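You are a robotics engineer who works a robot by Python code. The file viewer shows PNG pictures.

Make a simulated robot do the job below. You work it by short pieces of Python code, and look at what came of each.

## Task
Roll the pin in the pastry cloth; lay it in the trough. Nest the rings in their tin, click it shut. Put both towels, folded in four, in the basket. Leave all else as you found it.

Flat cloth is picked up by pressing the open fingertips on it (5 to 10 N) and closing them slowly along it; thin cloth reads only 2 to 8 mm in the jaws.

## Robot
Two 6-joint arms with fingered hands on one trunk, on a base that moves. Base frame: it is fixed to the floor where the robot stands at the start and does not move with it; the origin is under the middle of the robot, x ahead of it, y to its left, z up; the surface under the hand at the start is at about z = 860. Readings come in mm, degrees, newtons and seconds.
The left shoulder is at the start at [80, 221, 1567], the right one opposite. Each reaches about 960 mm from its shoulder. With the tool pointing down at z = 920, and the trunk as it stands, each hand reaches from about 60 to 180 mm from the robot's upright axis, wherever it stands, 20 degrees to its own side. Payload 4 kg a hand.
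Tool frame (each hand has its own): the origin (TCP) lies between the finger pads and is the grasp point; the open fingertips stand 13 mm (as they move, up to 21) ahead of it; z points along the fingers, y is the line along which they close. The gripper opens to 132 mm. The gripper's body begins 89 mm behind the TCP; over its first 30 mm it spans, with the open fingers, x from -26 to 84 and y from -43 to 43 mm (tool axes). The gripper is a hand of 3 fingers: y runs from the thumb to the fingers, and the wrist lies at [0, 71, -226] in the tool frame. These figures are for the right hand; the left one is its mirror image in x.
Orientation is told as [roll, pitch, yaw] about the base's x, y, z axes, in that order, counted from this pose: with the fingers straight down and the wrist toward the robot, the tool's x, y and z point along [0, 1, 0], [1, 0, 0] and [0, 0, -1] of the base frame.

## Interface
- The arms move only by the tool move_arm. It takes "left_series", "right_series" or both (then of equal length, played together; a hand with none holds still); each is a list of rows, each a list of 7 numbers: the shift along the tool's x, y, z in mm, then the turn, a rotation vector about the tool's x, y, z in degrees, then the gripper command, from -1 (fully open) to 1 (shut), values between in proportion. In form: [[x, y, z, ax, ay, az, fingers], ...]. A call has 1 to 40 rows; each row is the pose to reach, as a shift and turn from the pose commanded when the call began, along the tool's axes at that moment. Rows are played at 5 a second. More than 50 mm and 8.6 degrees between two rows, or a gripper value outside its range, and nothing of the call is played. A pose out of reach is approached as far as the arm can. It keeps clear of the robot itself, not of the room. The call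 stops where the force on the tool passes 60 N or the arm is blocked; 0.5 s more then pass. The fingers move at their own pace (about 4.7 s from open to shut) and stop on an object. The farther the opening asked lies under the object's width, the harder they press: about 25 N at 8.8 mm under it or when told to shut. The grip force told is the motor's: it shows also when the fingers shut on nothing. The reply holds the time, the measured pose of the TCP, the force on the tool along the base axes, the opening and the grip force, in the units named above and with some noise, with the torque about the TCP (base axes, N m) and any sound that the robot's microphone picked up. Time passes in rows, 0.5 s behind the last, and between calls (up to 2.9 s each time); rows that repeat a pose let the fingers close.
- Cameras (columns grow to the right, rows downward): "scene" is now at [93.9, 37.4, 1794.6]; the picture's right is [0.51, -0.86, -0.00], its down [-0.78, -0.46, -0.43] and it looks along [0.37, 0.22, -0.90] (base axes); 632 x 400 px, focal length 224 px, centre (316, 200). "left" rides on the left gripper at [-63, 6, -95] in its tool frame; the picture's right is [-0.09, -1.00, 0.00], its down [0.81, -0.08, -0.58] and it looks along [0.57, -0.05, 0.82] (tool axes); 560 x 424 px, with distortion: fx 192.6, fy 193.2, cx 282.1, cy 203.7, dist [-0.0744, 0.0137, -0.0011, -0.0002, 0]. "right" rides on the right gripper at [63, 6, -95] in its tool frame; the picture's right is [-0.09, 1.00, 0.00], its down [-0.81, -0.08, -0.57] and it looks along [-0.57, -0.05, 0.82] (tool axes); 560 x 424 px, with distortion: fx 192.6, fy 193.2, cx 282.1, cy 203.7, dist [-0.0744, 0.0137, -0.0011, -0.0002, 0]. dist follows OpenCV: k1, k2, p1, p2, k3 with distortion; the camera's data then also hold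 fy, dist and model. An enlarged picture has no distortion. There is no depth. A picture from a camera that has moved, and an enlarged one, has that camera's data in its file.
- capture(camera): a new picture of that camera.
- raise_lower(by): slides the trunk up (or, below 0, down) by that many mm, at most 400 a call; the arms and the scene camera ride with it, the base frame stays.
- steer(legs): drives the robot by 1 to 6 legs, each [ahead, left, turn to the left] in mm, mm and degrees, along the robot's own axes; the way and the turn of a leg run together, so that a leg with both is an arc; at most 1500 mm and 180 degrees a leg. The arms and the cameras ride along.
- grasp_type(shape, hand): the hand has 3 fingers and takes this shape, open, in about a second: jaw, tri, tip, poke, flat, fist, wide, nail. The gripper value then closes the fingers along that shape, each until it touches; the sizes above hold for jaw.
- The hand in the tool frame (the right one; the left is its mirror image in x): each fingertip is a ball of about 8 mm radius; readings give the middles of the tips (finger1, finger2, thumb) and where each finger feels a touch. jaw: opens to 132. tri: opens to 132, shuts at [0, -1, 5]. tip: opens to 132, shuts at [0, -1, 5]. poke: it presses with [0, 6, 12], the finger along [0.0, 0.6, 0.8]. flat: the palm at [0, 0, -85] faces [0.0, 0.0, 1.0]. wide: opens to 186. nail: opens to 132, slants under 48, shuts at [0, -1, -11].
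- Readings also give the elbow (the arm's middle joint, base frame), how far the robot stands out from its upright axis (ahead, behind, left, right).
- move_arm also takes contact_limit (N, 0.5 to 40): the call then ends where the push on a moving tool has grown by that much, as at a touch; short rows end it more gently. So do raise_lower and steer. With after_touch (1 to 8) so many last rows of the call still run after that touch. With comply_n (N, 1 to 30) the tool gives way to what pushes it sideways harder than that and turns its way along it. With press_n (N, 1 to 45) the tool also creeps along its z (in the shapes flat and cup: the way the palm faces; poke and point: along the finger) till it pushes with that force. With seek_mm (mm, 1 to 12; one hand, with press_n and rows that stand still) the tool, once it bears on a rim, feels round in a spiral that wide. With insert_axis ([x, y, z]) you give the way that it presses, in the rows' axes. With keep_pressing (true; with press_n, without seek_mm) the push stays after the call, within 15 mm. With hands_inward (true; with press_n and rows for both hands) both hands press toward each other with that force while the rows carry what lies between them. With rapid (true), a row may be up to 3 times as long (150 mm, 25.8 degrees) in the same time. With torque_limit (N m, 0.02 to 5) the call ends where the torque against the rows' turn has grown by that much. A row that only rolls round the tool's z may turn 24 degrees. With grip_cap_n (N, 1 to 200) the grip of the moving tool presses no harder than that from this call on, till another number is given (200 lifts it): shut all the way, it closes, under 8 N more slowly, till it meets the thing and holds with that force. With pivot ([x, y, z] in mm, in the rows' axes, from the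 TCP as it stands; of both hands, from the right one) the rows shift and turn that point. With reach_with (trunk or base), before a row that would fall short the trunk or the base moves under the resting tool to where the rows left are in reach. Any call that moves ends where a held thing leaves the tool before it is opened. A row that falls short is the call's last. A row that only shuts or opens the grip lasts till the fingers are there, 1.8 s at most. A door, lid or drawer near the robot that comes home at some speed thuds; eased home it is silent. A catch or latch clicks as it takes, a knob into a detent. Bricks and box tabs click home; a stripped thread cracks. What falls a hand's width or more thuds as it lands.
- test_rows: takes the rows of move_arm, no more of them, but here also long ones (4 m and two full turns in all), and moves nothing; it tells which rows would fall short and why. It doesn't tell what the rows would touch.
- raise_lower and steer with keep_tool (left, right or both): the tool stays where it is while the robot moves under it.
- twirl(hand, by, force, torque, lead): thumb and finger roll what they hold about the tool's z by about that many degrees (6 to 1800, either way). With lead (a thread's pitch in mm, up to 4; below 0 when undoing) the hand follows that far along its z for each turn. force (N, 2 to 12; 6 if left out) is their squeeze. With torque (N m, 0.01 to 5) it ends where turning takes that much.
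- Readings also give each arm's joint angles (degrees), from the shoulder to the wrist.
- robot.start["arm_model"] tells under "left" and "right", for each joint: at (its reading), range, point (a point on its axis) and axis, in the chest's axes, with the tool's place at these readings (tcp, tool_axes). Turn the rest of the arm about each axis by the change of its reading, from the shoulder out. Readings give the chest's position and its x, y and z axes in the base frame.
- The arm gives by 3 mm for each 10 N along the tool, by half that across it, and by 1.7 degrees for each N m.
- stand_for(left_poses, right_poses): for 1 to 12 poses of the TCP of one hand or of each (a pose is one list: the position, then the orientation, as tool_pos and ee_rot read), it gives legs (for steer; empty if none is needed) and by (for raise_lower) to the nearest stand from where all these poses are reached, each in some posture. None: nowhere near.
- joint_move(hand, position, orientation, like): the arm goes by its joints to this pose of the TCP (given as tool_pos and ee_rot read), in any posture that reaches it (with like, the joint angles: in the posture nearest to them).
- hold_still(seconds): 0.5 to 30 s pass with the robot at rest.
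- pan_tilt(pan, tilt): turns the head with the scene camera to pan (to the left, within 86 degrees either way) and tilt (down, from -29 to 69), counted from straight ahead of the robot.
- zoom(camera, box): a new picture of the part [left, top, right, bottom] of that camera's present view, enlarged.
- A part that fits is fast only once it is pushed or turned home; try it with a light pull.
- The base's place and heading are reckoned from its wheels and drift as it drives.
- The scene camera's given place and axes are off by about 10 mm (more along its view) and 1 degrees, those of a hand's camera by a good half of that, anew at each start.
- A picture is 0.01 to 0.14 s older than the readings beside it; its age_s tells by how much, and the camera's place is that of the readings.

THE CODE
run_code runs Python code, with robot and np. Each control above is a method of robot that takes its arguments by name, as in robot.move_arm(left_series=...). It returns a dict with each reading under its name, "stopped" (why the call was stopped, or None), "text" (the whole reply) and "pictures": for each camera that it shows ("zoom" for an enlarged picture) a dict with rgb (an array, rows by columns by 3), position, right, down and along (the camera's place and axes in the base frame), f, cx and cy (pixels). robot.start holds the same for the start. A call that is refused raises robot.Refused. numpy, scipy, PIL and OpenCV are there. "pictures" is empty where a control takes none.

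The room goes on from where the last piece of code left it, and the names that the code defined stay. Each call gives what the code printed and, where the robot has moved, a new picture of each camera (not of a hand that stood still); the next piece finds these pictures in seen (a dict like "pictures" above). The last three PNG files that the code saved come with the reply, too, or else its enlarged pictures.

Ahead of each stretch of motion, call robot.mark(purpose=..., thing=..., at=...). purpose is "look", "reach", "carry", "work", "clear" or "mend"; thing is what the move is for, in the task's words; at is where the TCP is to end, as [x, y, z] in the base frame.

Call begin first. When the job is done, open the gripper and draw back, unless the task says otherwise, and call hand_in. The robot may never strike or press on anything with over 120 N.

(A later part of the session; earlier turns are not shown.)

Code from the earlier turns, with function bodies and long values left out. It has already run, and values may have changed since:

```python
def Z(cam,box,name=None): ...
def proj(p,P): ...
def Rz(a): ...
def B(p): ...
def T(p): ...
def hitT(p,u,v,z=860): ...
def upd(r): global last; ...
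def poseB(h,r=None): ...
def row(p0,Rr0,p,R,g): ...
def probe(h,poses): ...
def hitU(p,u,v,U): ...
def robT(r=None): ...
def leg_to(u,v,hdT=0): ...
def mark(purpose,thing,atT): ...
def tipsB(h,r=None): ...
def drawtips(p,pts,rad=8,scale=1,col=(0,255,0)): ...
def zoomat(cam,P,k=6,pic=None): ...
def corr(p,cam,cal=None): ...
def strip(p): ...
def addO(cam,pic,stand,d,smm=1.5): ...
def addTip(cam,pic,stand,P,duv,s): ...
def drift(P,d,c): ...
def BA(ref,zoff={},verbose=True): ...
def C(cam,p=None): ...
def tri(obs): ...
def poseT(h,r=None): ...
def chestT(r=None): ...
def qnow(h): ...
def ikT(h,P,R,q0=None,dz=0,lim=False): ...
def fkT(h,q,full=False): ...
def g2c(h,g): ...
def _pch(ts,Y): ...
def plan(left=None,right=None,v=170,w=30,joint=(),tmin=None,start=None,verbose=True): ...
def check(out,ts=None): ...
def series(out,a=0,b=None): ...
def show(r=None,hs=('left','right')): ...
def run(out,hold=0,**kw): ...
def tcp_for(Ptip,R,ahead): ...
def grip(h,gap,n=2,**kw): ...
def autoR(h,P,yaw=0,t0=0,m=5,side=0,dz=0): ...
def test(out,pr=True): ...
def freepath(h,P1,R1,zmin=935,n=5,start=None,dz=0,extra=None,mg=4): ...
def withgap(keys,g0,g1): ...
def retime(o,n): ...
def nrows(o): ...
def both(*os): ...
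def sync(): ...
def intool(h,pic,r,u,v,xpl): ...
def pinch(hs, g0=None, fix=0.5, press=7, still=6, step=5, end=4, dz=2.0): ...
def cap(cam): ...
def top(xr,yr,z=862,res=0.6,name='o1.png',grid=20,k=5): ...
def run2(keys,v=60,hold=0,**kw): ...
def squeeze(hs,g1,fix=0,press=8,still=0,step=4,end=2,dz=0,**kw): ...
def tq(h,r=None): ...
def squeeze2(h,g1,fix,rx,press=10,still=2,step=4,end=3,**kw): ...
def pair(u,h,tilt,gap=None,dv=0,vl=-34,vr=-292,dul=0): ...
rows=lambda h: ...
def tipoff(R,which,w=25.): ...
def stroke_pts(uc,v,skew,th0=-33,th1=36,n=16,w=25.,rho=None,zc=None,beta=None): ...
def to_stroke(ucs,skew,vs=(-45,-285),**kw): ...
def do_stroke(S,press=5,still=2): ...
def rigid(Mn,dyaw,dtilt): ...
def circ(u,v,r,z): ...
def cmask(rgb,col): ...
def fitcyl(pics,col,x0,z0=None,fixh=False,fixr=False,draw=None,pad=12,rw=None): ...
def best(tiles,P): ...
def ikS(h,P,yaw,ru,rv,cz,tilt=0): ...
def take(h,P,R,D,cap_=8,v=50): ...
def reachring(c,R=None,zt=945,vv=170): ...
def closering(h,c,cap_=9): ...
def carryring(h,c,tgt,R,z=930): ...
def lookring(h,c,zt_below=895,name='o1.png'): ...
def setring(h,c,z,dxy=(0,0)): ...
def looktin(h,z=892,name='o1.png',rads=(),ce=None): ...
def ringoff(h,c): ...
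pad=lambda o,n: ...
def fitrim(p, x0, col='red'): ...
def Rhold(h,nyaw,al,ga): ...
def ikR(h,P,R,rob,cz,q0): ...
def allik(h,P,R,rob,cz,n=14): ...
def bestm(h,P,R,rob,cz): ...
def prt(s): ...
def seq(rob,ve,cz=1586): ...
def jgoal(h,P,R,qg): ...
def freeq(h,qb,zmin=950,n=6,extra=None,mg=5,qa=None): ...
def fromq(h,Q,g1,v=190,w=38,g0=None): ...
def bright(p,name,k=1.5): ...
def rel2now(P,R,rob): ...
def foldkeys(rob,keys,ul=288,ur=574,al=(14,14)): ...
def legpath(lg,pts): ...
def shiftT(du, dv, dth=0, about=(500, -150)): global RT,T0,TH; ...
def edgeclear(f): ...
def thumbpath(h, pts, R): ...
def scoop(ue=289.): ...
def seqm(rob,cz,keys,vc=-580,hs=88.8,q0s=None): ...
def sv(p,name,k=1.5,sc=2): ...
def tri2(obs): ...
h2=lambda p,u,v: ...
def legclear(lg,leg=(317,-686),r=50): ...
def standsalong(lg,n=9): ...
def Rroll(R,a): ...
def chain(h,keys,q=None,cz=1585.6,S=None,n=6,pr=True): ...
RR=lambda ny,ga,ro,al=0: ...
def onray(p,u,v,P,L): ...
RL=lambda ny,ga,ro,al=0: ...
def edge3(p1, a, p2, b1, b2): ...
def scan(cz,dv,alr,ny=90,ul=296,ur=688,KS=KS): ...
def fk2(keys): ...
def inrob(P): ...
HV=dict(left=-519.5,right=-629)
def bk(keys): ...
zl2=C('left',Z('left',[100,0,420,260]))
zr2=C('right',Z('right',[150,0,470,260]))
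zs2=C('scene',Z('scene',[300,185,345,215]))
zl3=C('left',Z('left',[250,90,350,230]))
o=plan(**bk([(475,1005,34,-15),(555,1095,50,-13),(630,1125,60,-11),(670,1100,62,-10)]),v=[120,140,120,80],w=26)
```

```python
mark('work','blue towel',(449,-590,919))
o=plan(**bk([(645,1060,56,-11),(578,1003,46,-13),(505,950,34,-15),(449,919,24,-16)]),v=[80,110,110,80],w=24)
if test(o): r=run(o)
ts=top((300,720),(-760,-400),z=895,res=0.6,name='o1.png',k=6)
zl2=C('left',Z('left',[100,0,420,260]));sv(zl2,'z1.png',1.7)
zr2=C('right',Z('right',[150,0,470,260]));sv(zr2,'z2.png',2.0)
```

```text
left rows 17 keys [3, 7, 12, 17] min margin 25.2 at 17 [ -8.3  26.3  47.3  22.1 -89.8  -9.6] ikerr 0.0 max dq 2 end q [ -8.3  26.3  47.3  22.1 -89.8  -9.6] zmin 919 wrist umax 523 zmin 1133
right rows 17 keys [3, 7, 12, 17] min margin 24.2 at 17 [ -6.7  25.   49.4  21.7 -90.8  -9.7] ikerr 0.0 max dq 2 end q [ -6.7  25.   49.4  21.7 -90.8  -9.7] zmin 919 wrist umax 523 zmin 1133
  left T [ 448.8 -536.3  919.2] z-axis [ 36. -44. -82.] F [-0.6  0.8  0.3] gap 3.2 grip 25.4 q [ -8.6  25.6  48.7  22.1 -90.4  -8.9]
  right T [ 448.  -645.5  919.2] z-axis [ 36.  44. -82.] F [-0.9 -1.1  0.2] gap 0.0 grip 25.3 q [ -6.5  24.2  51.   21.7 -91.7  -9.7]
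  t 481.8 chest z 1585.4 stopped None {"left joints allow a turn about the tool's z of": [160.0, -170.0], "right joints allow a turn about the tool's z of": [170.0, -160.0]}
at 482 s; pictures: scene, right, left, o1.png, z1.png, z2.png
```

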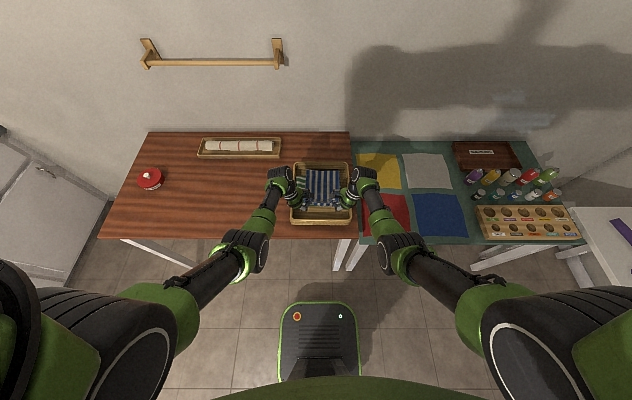

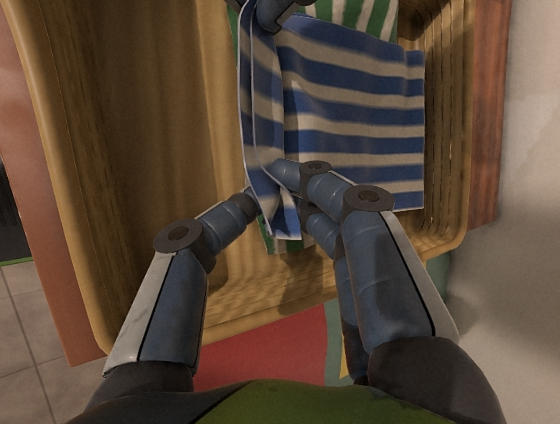

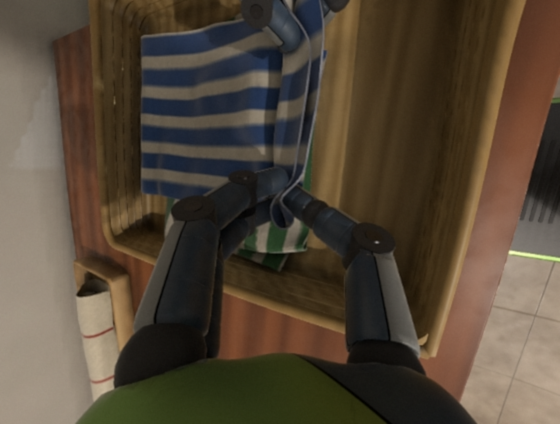

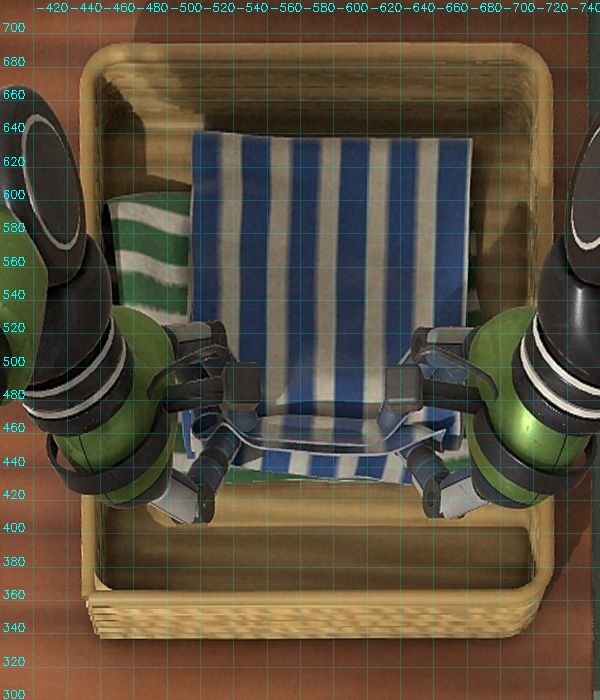

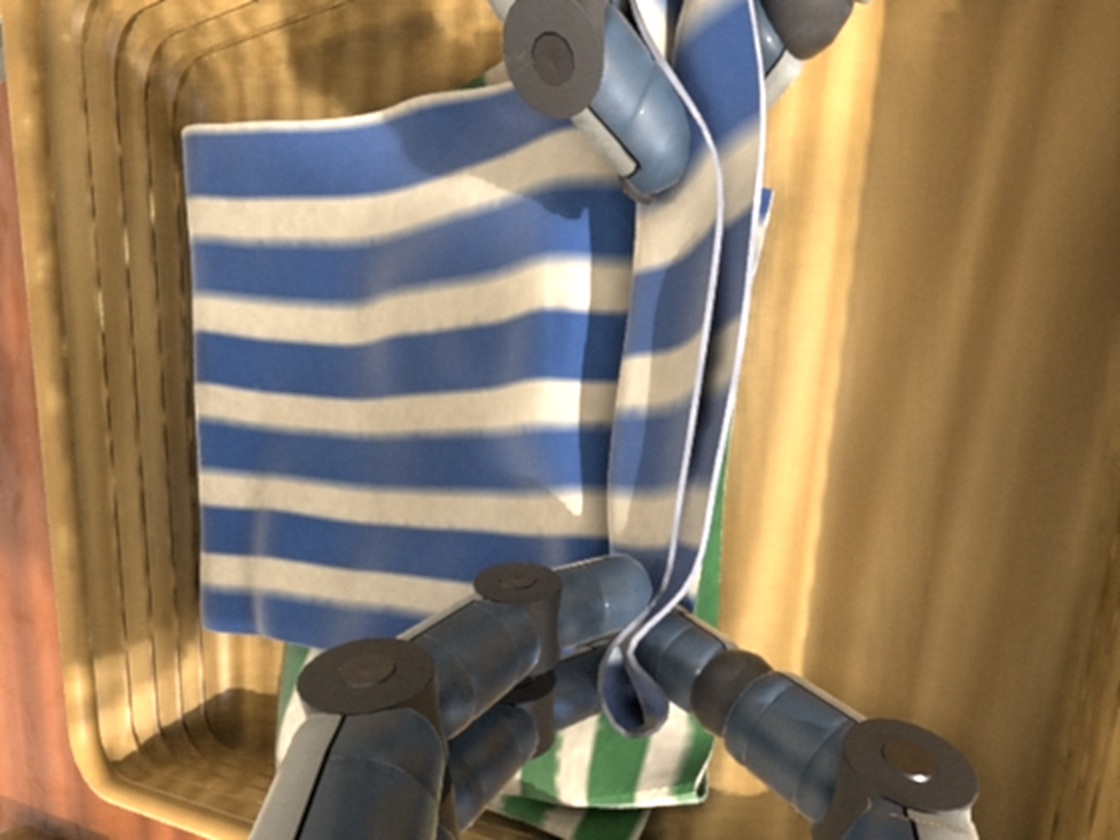

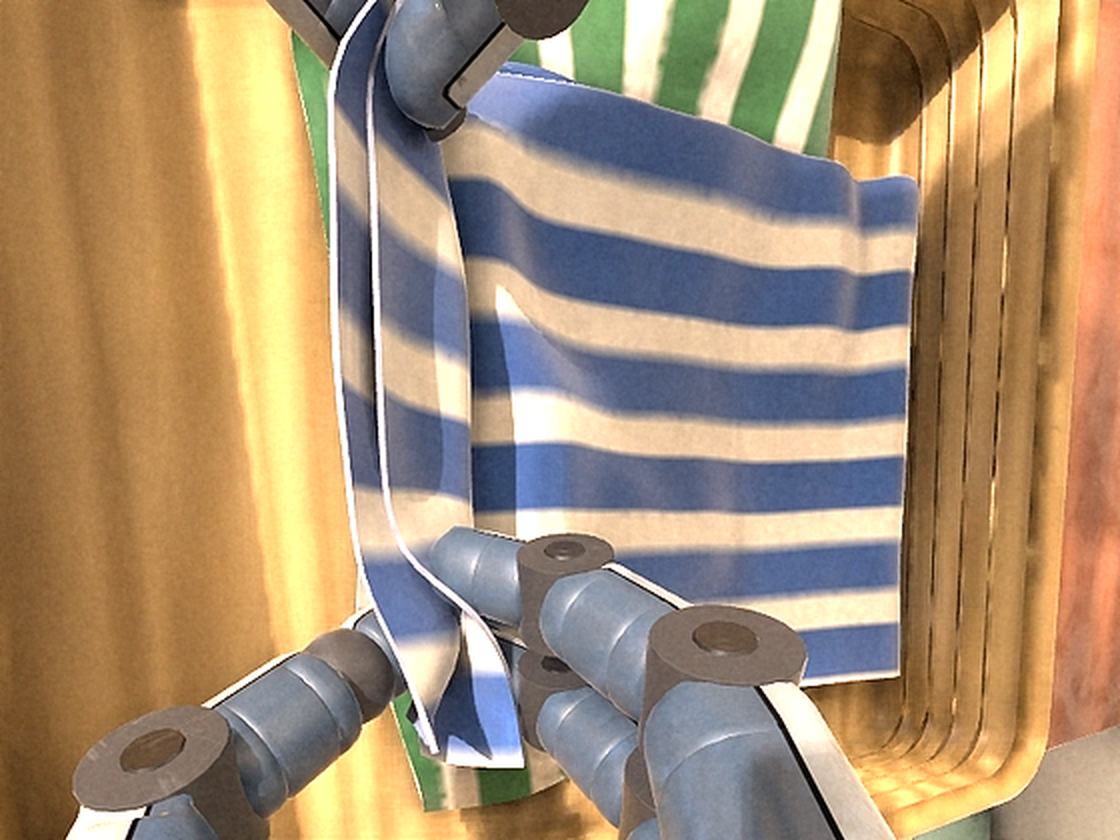

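```python
mark('clear','blue towel',(385,-590,1015))
K={}
for h in HV:
    v=HV[h]-16
    K[h]=[((429,v,923),Rhold(h,0,26,24),0),((423,v,931),Rhold(h,0,26,24),24),((411,v,946),Rhold(h,0,26,26),42),((385,v+(8 if h=='left' else -8),1015),Rhold(h,0,24,38),56)]
o=plan(**K,v=[45,40,40,110])
if test(o): r=run(o)
ts=top((300,720),(-760,-400),z=895,res=0.6,name='o1.png',k=6)
zl2=C('left',Z('left',[100,0,420,260]));sv(zl2,'z1.png',1.7)
zr2=C('right',Z('right',[150,0,470,260]));sv(zr2,'z2.png',2.0)
```

```text
left rows 16 keys [3, 8, 12, 16] min margin 16.4 at 14 [ -9.8   8.1  83.9  20.6 -98.6  -3.8] ikerr 0.0 max dq 9 end q [-10.4   3.1  94.5  19.  -98.4  -2.8] zmin 919 wrist umax 431 zmin 1133
right rows 16 keys [3, 8, 12, 16] min margin 16.0 at 14 [ -8.1   7.3  85.   20.4 -99.   -4.1] ikerr 0.0 max dq 9 end q [ -8.7   2.3  95.5  18.8 -98.8  -3.2] zmin 919 wrist umax 431 zmin 1133
  left T [ 384.6 -527.1 1015.5] z-axis [ 56. -40. -72.] F [-0.9  1.3  0.3] gap 55.0 grip 0.1 q [-10.8   2.7  95.3  18.7 -98.6  -2.2]
  right T [ 385.6 -653.5 1015.2] z-axis [ 56.  41. -72.] F [-1.8 -0.5  0.5] gap 56.0 grip 0.1 q [ -8.3   1.9  96.   19.1 -99.   -3.5]
  t 485.7 chest z 1585.4 stopped None {"left joints allow a turn about the tool's z of": [160.0, -170.0], "right joints allow a turn about the tool's z of": [170.0, -160.0]}
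at 486 s; pictures: scene, right, left, o1.png, z1.png, z2.png
```

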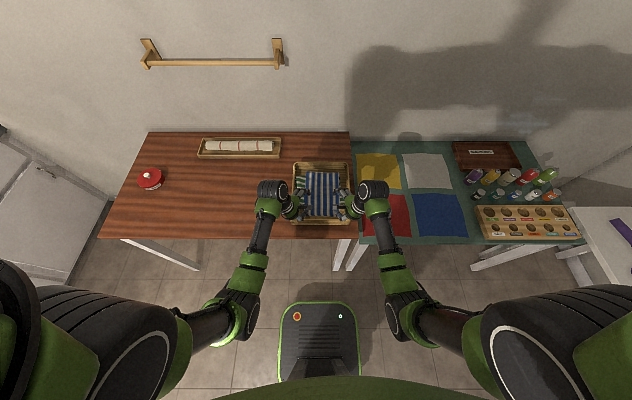

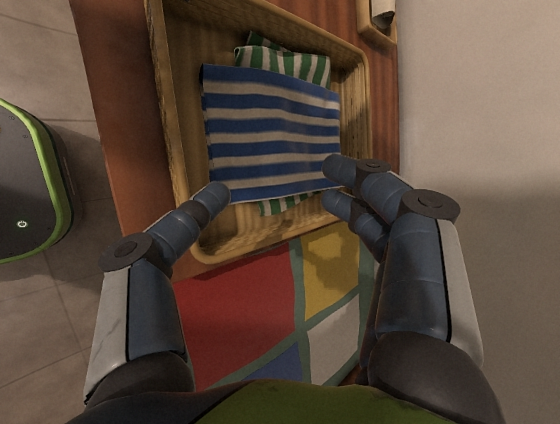

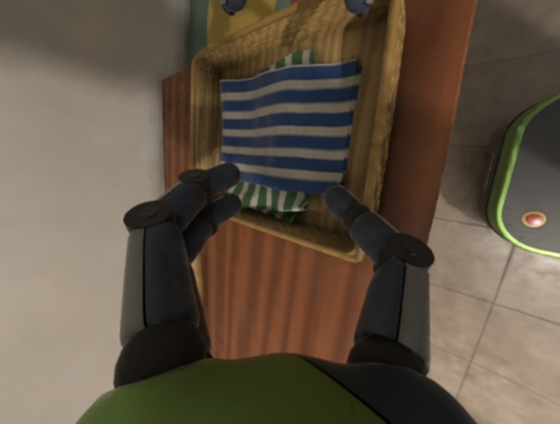

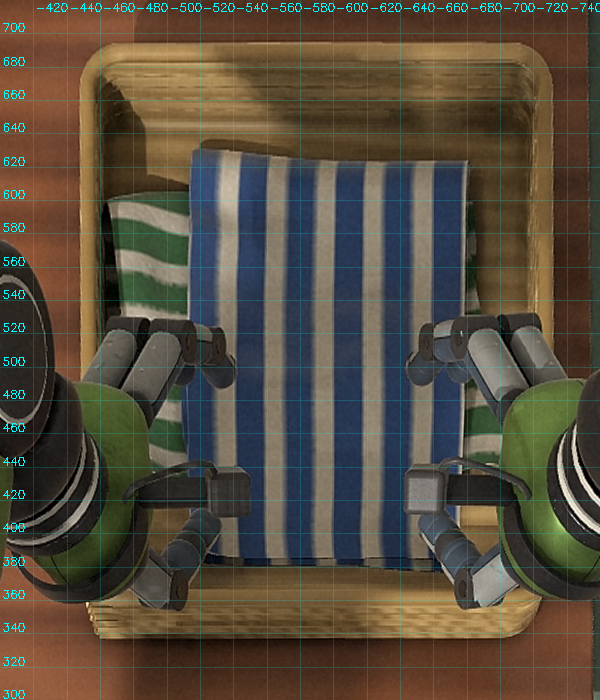

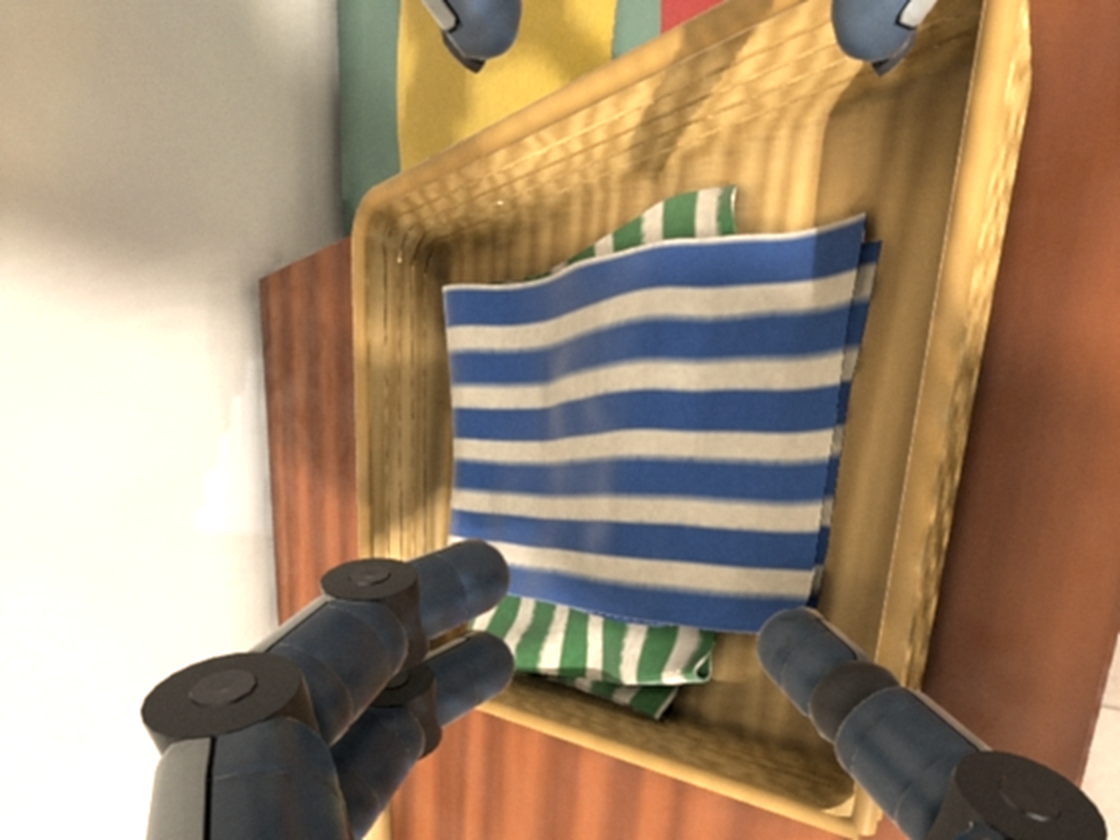

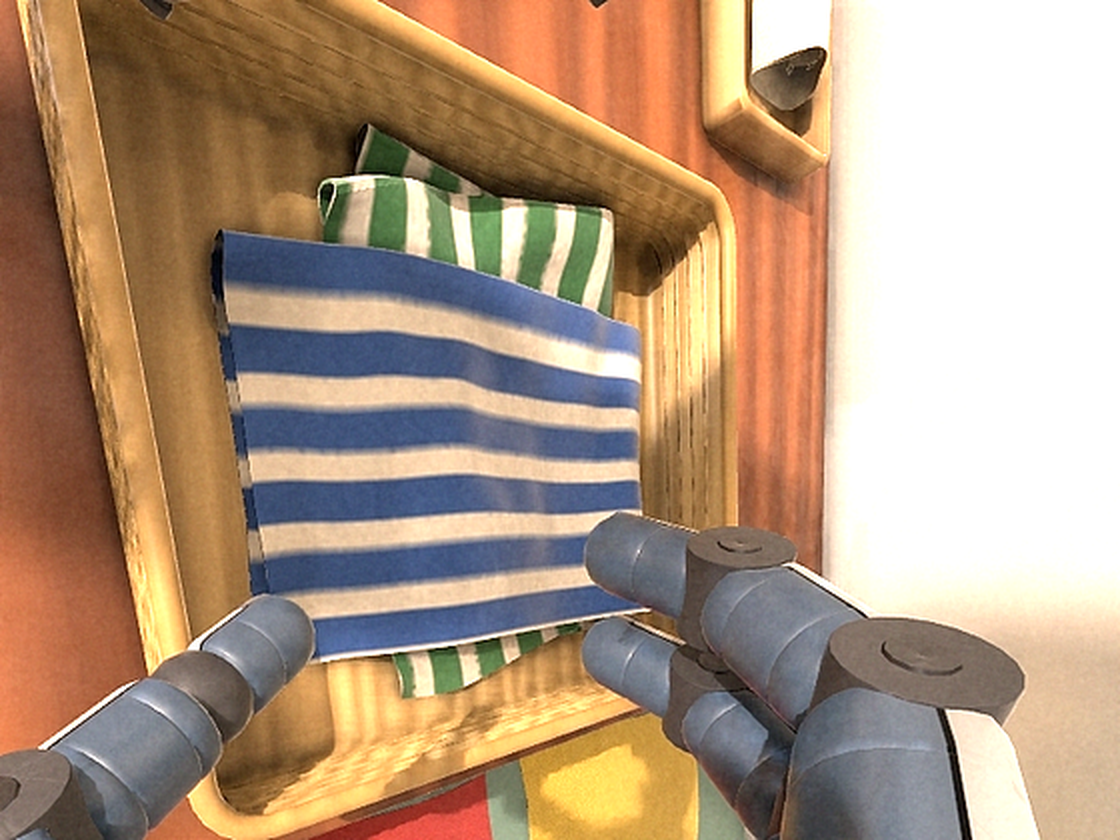

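```python
zs2=C('scene',Z('scene',[298,190,348,225]));sv(zs2,'z3.png',1.5)
zl3=C('left',Z('left',[290,45,400,205]));sv(zl3,'z1.png',1.7)
zr3=C('right',Z('right',[180,40,290,215]));sv(zr3,'z2.png',2.0)
for k,a,b in(('hem1',(860,265),(283,600)),('crR',(444,288),(645,608)),('crL',(452,560),(638,328))):
    print(k,tri2([h2(zl2,*a),h2(zr2,*b)]))
```

```text
hem1 (array([ 387.7, -648.8,  900.5]), [[-5.3, 0.2], [-4.9, 0.4]])
crR (array([ 603. , -678.1,  904.1]), [[1.0, 0.2], [0.9, -0.1]])
crL (array([ 578.5, -535.5,  918.8]), [[-2.2, -0.2], [-2.3, 0.4]])
at 486 s; pictures: z3.png, z1.png, z2.png
```

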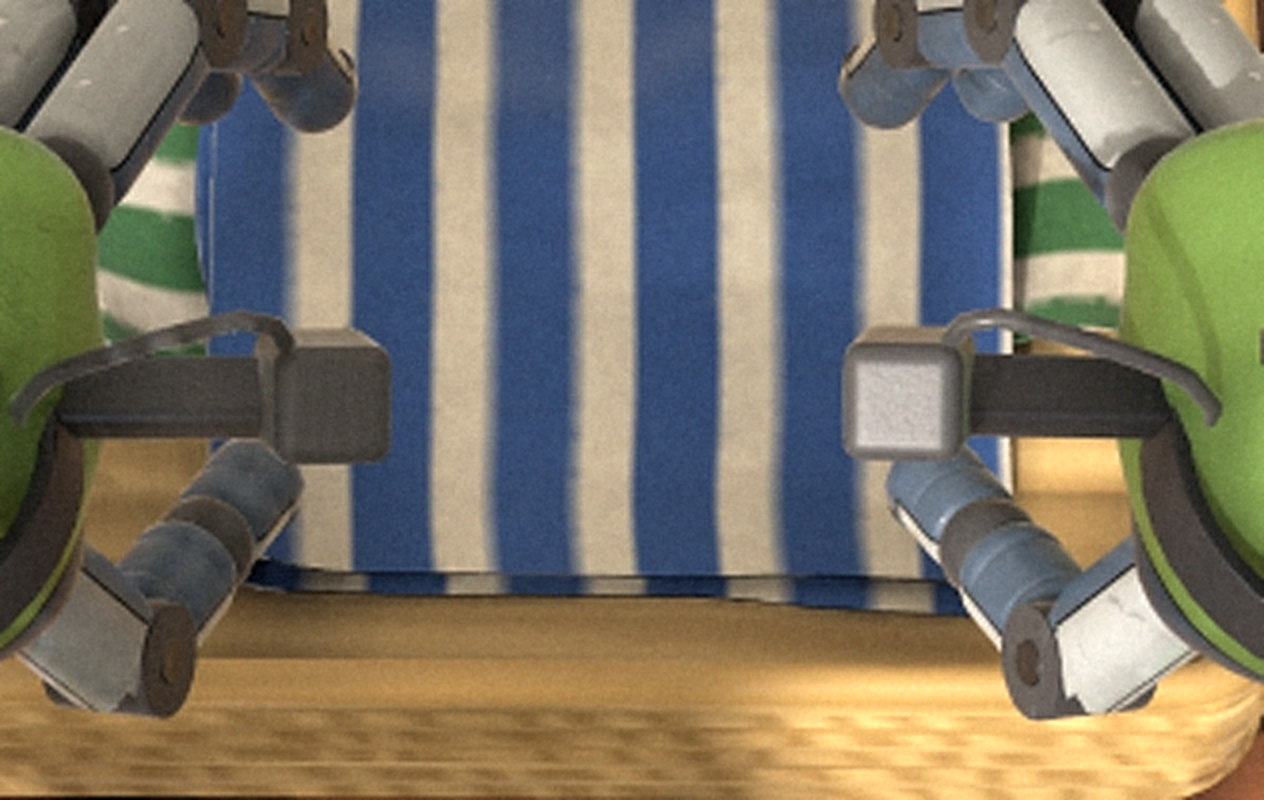

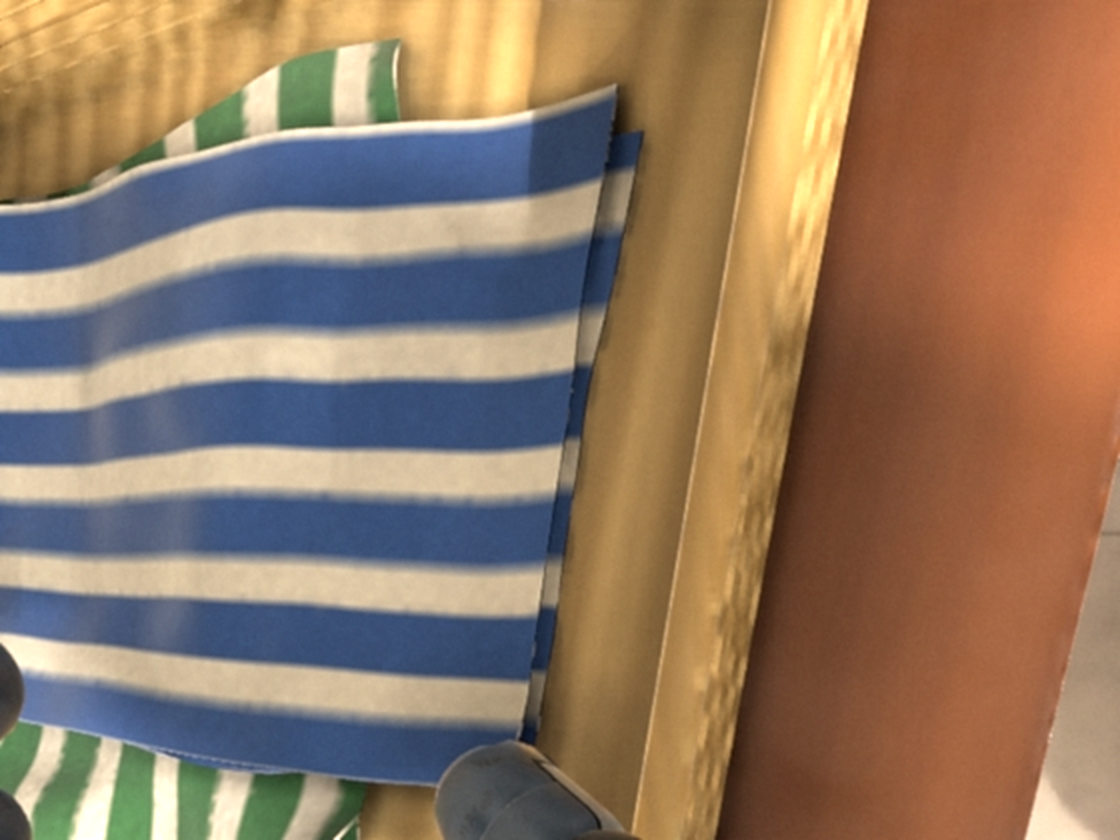

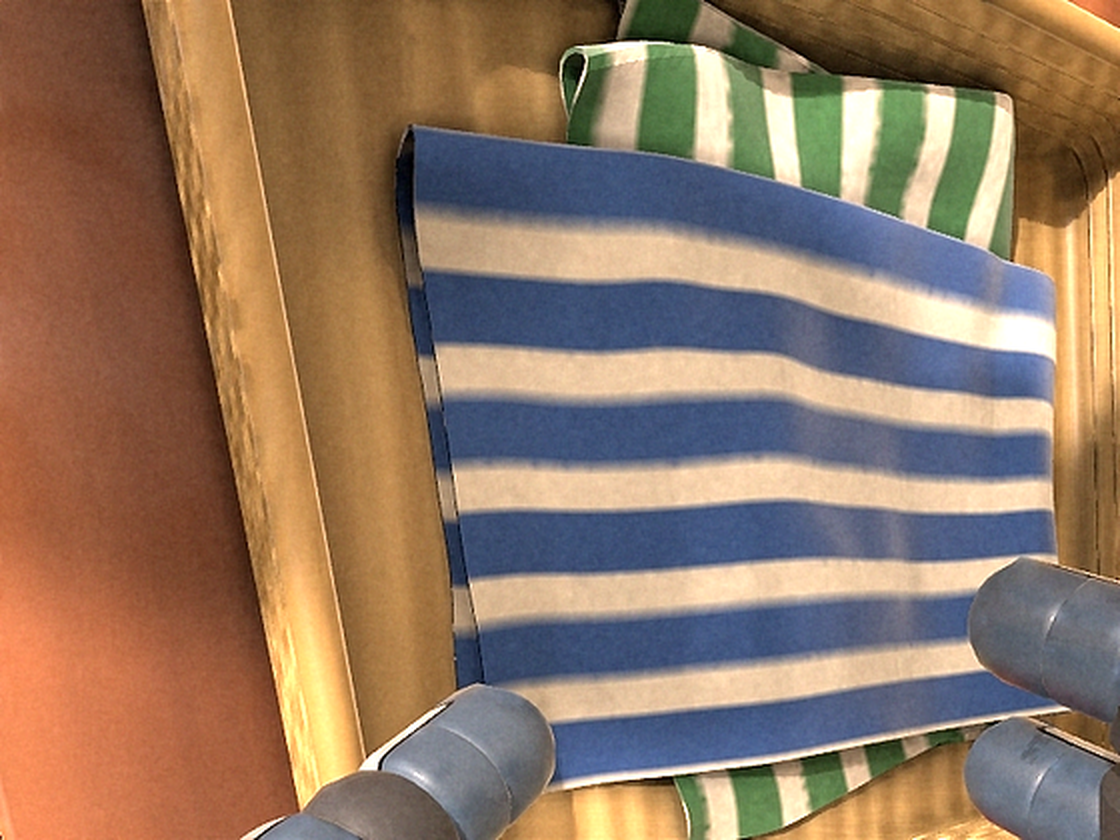

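```python
R_={1:(415,207),2:(423,273),3:(435,345),4:(443,400),5:(450,463),6:(458,513),7:(467,580),8:(475,628),9:(483,685)}
L_={1:(522,722),2:(528,678),3:(538,617),4:(546,568),5:(555,503),6:(563,442),7:(573,372),8:(580,312),9:(593,240),10:(603,178)}
S_={1:(300,568),2:(352,570),3:(432,572),4:(497,572),5:(577,573),6:(635,574),7:(717,575),8:(780,576),9:(862,577),10:(921,579)}
for i in range(1,11):
    ob=[h2(zl3,*L_[i]),h2(zs2,*S_[i])]+([h2(zr3,*R_[i])] if i in R_ else [])
    print('top',i,*tri2(ob))
for k,ob in(('c2',[h2(zr3,410,290),h2(zs2,368,592)]),('c3',[h2(zr3,420,355),h2(zs2,445,593)]),('c7',[h2(zr3,453,585),h2(zs2,730,598),h2(zl3,593,365)]),('c9',[h2(zl3,622,232),h2(zs2,875,610)]),('c10',[h2(zl3,636,167),h2(zs2,935,613)])):
    print(k,*tri2(ob))
print('rim inner',edge3(zl3,(700,440),zs2,(400,658),(900,657)),edge3(zr3,(297,380),zs2,(400,658),(900,657)))
print('rim outer',edge3(zl3,(790,470),zs2,(400,710),(900,710)),edge3(zr3,(215,380),zs2,(400,710),(900,710)))
print('green near R',hitT(zl3,398/2,40/2,880),'green tube',hitT(zr3,572/2,48/2,890))
```

```text
top 1 [ 393.1 -534.   880. ] [[-0.9, 3.5], [4.2, 0.1], [-0.4, 0.1]]
top 2 [ 395.8 -544.7  871.9] [[-0.9, 3.5], [5.3, 1.7], [0.8, -0.9]]
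top 3 [ 396.3 -560.6  870. ] [[-1.5, 2.3], [4.2, 1.7], [0.0, -1.3]]
top 4 [ 396.6 -573.4  868.9] [[-1.8, 1.0], [2.9, 2.4], [0.1, -1.5]]
top 5 [ 395.9 -589.3  870.3] [[-1.1, 0.1], [1.7, 2.4], [0.7, -1.4]]
top 6 [ 394.4 -602.   874.3] [[-0.9, 1.4], [4.0, 1.1], [-0.1, -2.1]]
top 7 [ 394.9 -618.6  872.6] [[-0.8, 0.5], [3.5, 1.6], [0.3, -2.4]]
top 8 [ 394.4 -631.2  874.3] [[-0.3, 0.5], [3.2, 0.7], [-0.0, -2.2]]
top 9 [ 394.1 -646.9  874.2] [[-1.1, -0.3], [0.7, 1.2], [-0.1, -0.8]]
top 10 [ 392.6 -658.3  877.1] [[-0.6, -0.2], [-0.2, 0.7]]
c2 [ 394.8 -546.   863.3] [[1.4, -0.7], [0.8, 1.8]]
c3 [ 394.4 -561.8  864.1] [[1.1, -0.7], [0.7, 1.4]]
c7 [ 391.1 -620.4  870.8] [[-0.6, -0.8], [1.3, 0.5], [-1.0, 0.3]]
c9 [ 388.9 -649.3  870. ] [[-0.7, -0.3], [-0.3, 0.8]]
c10 [ 387.  -661.2  872.8] [[-0.7, -0.3], [-0.3, 0.8]]
rim inner [ 353.5 -590.2  925.1] [ 353.7 -587.4  924.5]
rim outer [ 337.2 -582.3  937.2] [ 340.2 -590.   930.5]
green near R [ 446.6 -698.   880. ] green tube [ 434.1 -494.7  890. ]
at 486 s; pictures: none, as the robot has not moved
```

```python
import cv2
def samp(p,X):
    uv=proj(p,B(X)).astype(np.float32);g=p['rgb'].astype(np.float32);g=g[...,0]/(g.sum(2)+20)
    return cv2.remap(g,uv[:,0][None],uv[:,1][None],cv2.INTER_LINEAR)[0]
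zs4=C('scene',Z('scene',[300,165,345,222]))
prof=[]
for u in np.arange(398,640,10):
    best=[]
    for z in np.arange(860,935,1.):
        X=np.array([(u,v,z) for v in np.arange(-625,-560,1.)]);a=samp(zl2,X);b=samp(zr2,X)
        best.append((np.corrcoef(a,b)[0,1],z))
    c,z=max(best);prof.append((u,z,round(c,2)))
print(prof)
P_=np.array([(394,871)]+[(u,z) for u,z,c in prof if c>0.8]);print(np.linalg.norm(np.diff(P_,axis=0),axis=1).sum(),P_[-1])
```

```text
[(np.int64(398), np.float64(874.0), np.float64(0.99)), (np.int64(408), np.float64(874.0), np.float64(1.0)), (np.int64(418), np.float64(875.0), np.float64(1.0)), (np.int64(428), np.float64(876.0), np.float64(1.0)), (np.int64(438), np.float64(879.0), np.float64(1.0)), (np.int64(448), np.float64(882.0), np.float64(0.98)), (np.int64(458), np.float64(887.0), np.float64(0.97)), (np.int64(468), np.float64(892.0), np.float64(1.0)), (np.int64(478), np.float64(895.0), np.float64(0.99)), (np.int64(488), np.float64(896.0), np.float64(0.99)), (np.int64(498), np.float64(893.0), np.float64(0.98)), (np.int64(508), np.float64(890.0), np.float64(0.96)), (np.int64(518), np.float64(888.0), np.float64(0.97)), (np.int64(528), np.float64(886.0), np.float64(0.98)), (np.int64(538), np.float64(884.0), np.float64(0.99)), (np.int64(548), np.float64(882.0), np.float64(0.99)), (np.int64(558), np.float64(882.0), np.float64(0.98)), (np.int64(568), np.float64(883.0), np.float64(0.98)), (np.int64(578), np.float64(885.0), np.float64(0.99)), (np.int64(588), np.float64(887.0), np.float64(0.99)), (np.int64(598), np.float64(893.0), np.float64(0.97)), (np.int64(608), np.float64(893.0), np.float64(0.94)), (np.int64(618), np.float64(927.0), np.float64(0.78)), (np.int64(628), np.float64(922.0), np.float64(0.82)), (np.int64(638), np.float64(916.0), np.float64(0.8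))]
257.83968266445527 [628. 922.]
at 486 s; pictures: 742_zoom.png
```

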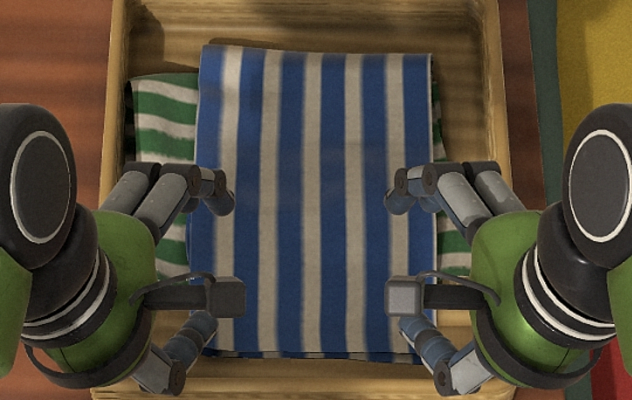

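```python
mark('clear','blue towel',(270,-590,1080))
o=plan(left=[((275,-410,1080),Rhold('left',0,10,68),100)],right=[((275,-770,1080),Rhold('right',0,10,68),100)],v=120,w=26)
if test(o): r=run(o,hold=1)
ts=top((300,720),(-760,-400),z=882,res=0.55,name='o1.png',k=6)
zt=C('scene',Z('scene',[125,120,295,200]));sv(zt,'z1.png',1.2)
zn=C('scene',Z('scene',[345,125,600,260]));sv(zn,'z2.png',1.2)
```

```text
left rows 9 keys [9] min margin 17.1 at 1 [-10.3   1.9  96.2  18.3 -97.9  -2.7] ikerr 0.0 max dq 6 end q [ -1.7 -31.7 125.    7.9 -65.8  -8.6] zmin 1016 wrist umax 313 zmin 1222
right rows 9 keys [9] min margin 16.7 at 1 [ -8.3   1.3  96.8  18.5 -98.3  -3.4] ikerr 0.0 max dq 6 end q [  0.7 -32.4 125.5   8.3 -65.7 -10. ] zmin 1015 wrist umax 315 zmin 1221
  left T [ 275.4 -409.5 1078.6] z-axis [ 91. -17. -37.] F [-1.1  2.2  1.8] gap 101.4 grip 0.0 q [ -2.2 -31.8 125.    7.6 -65.6  -8.1]
  right T [ 274.9 -769.7 1079.7] z-axis [ 91.  17. -37.] F [-0.3 -0.3  1. ] gap 99.8 grip 0.0 q [  1.2 -32.7 125.6   8.6 -65.8 -10.7]
  t 488.9 chest z 1585.4 stopped None {"left joints allow a turn about the tool's z of": [160.0, -60.0], "right joints allow a turn about the tool's z of": [40.0, -160.0]}
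at 489 s; pictures: scene, right, left, o1.png, z1.png, z2.png
```

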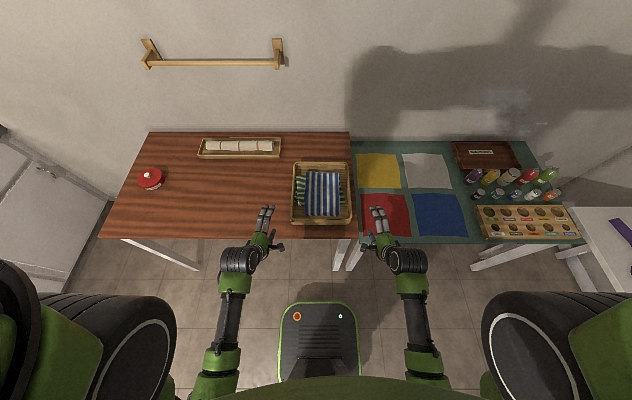

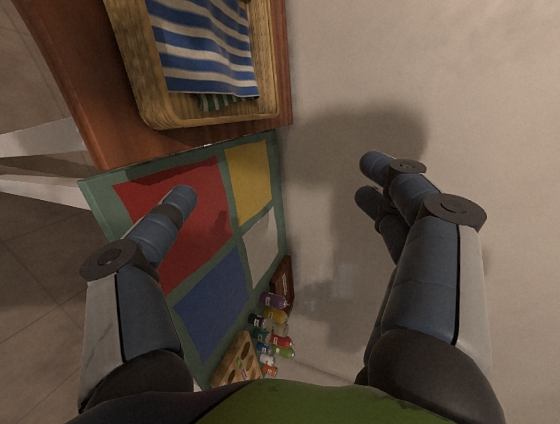

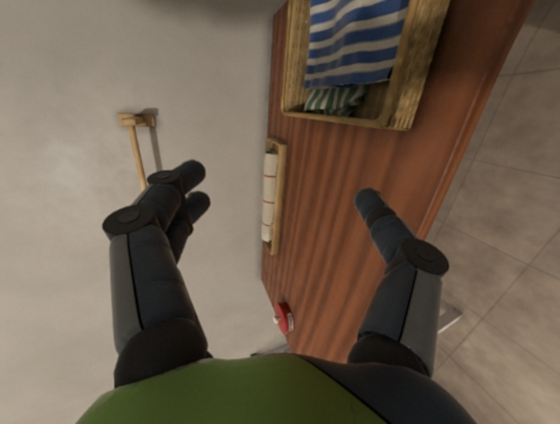

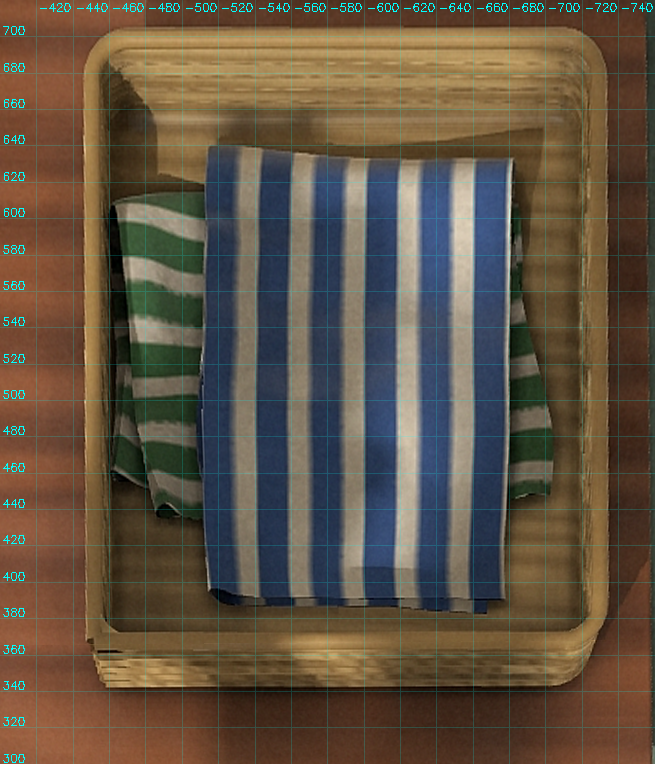

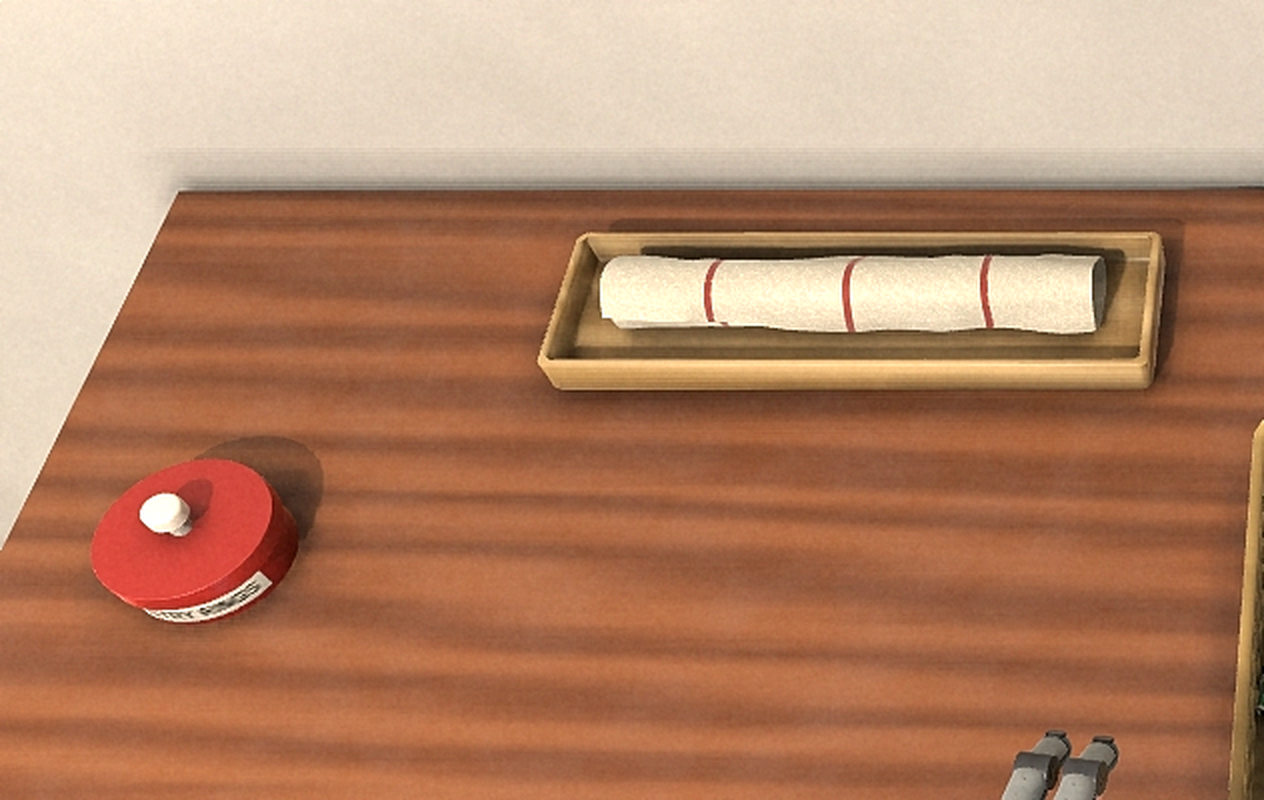

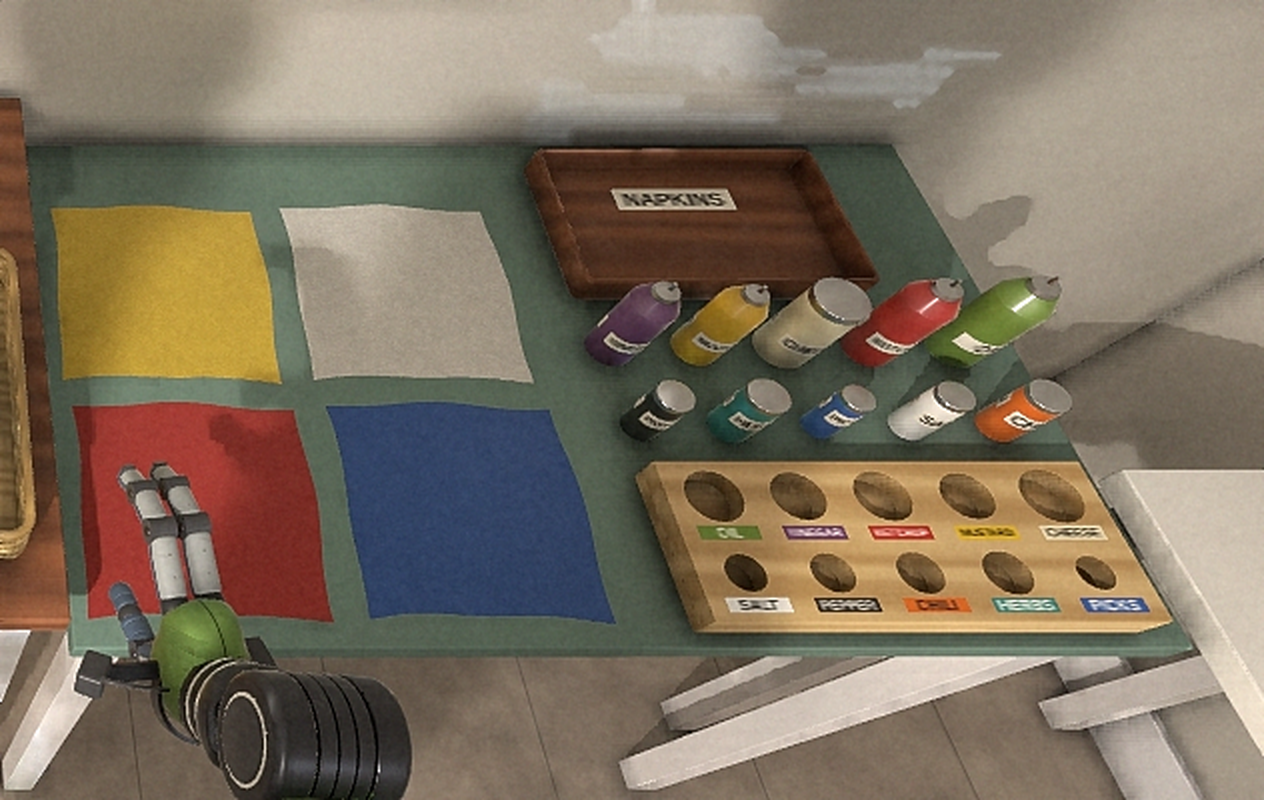

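```python
zr3=C('right',Z('right',[150,45,275,125]));sv(zr3,'z1.png',2.2)
zl3=C('left',Z('left',[295,50,410,125]));sv(zl3,'z2.png',2.2)
print(T(zr3['position']),T(zl3['position']))
```

```text
[ 178.4 -727.2 1128.2] [ 174.1 -458.9 1126.5]
at 489 s; pictures: z1.png, z2.png
```

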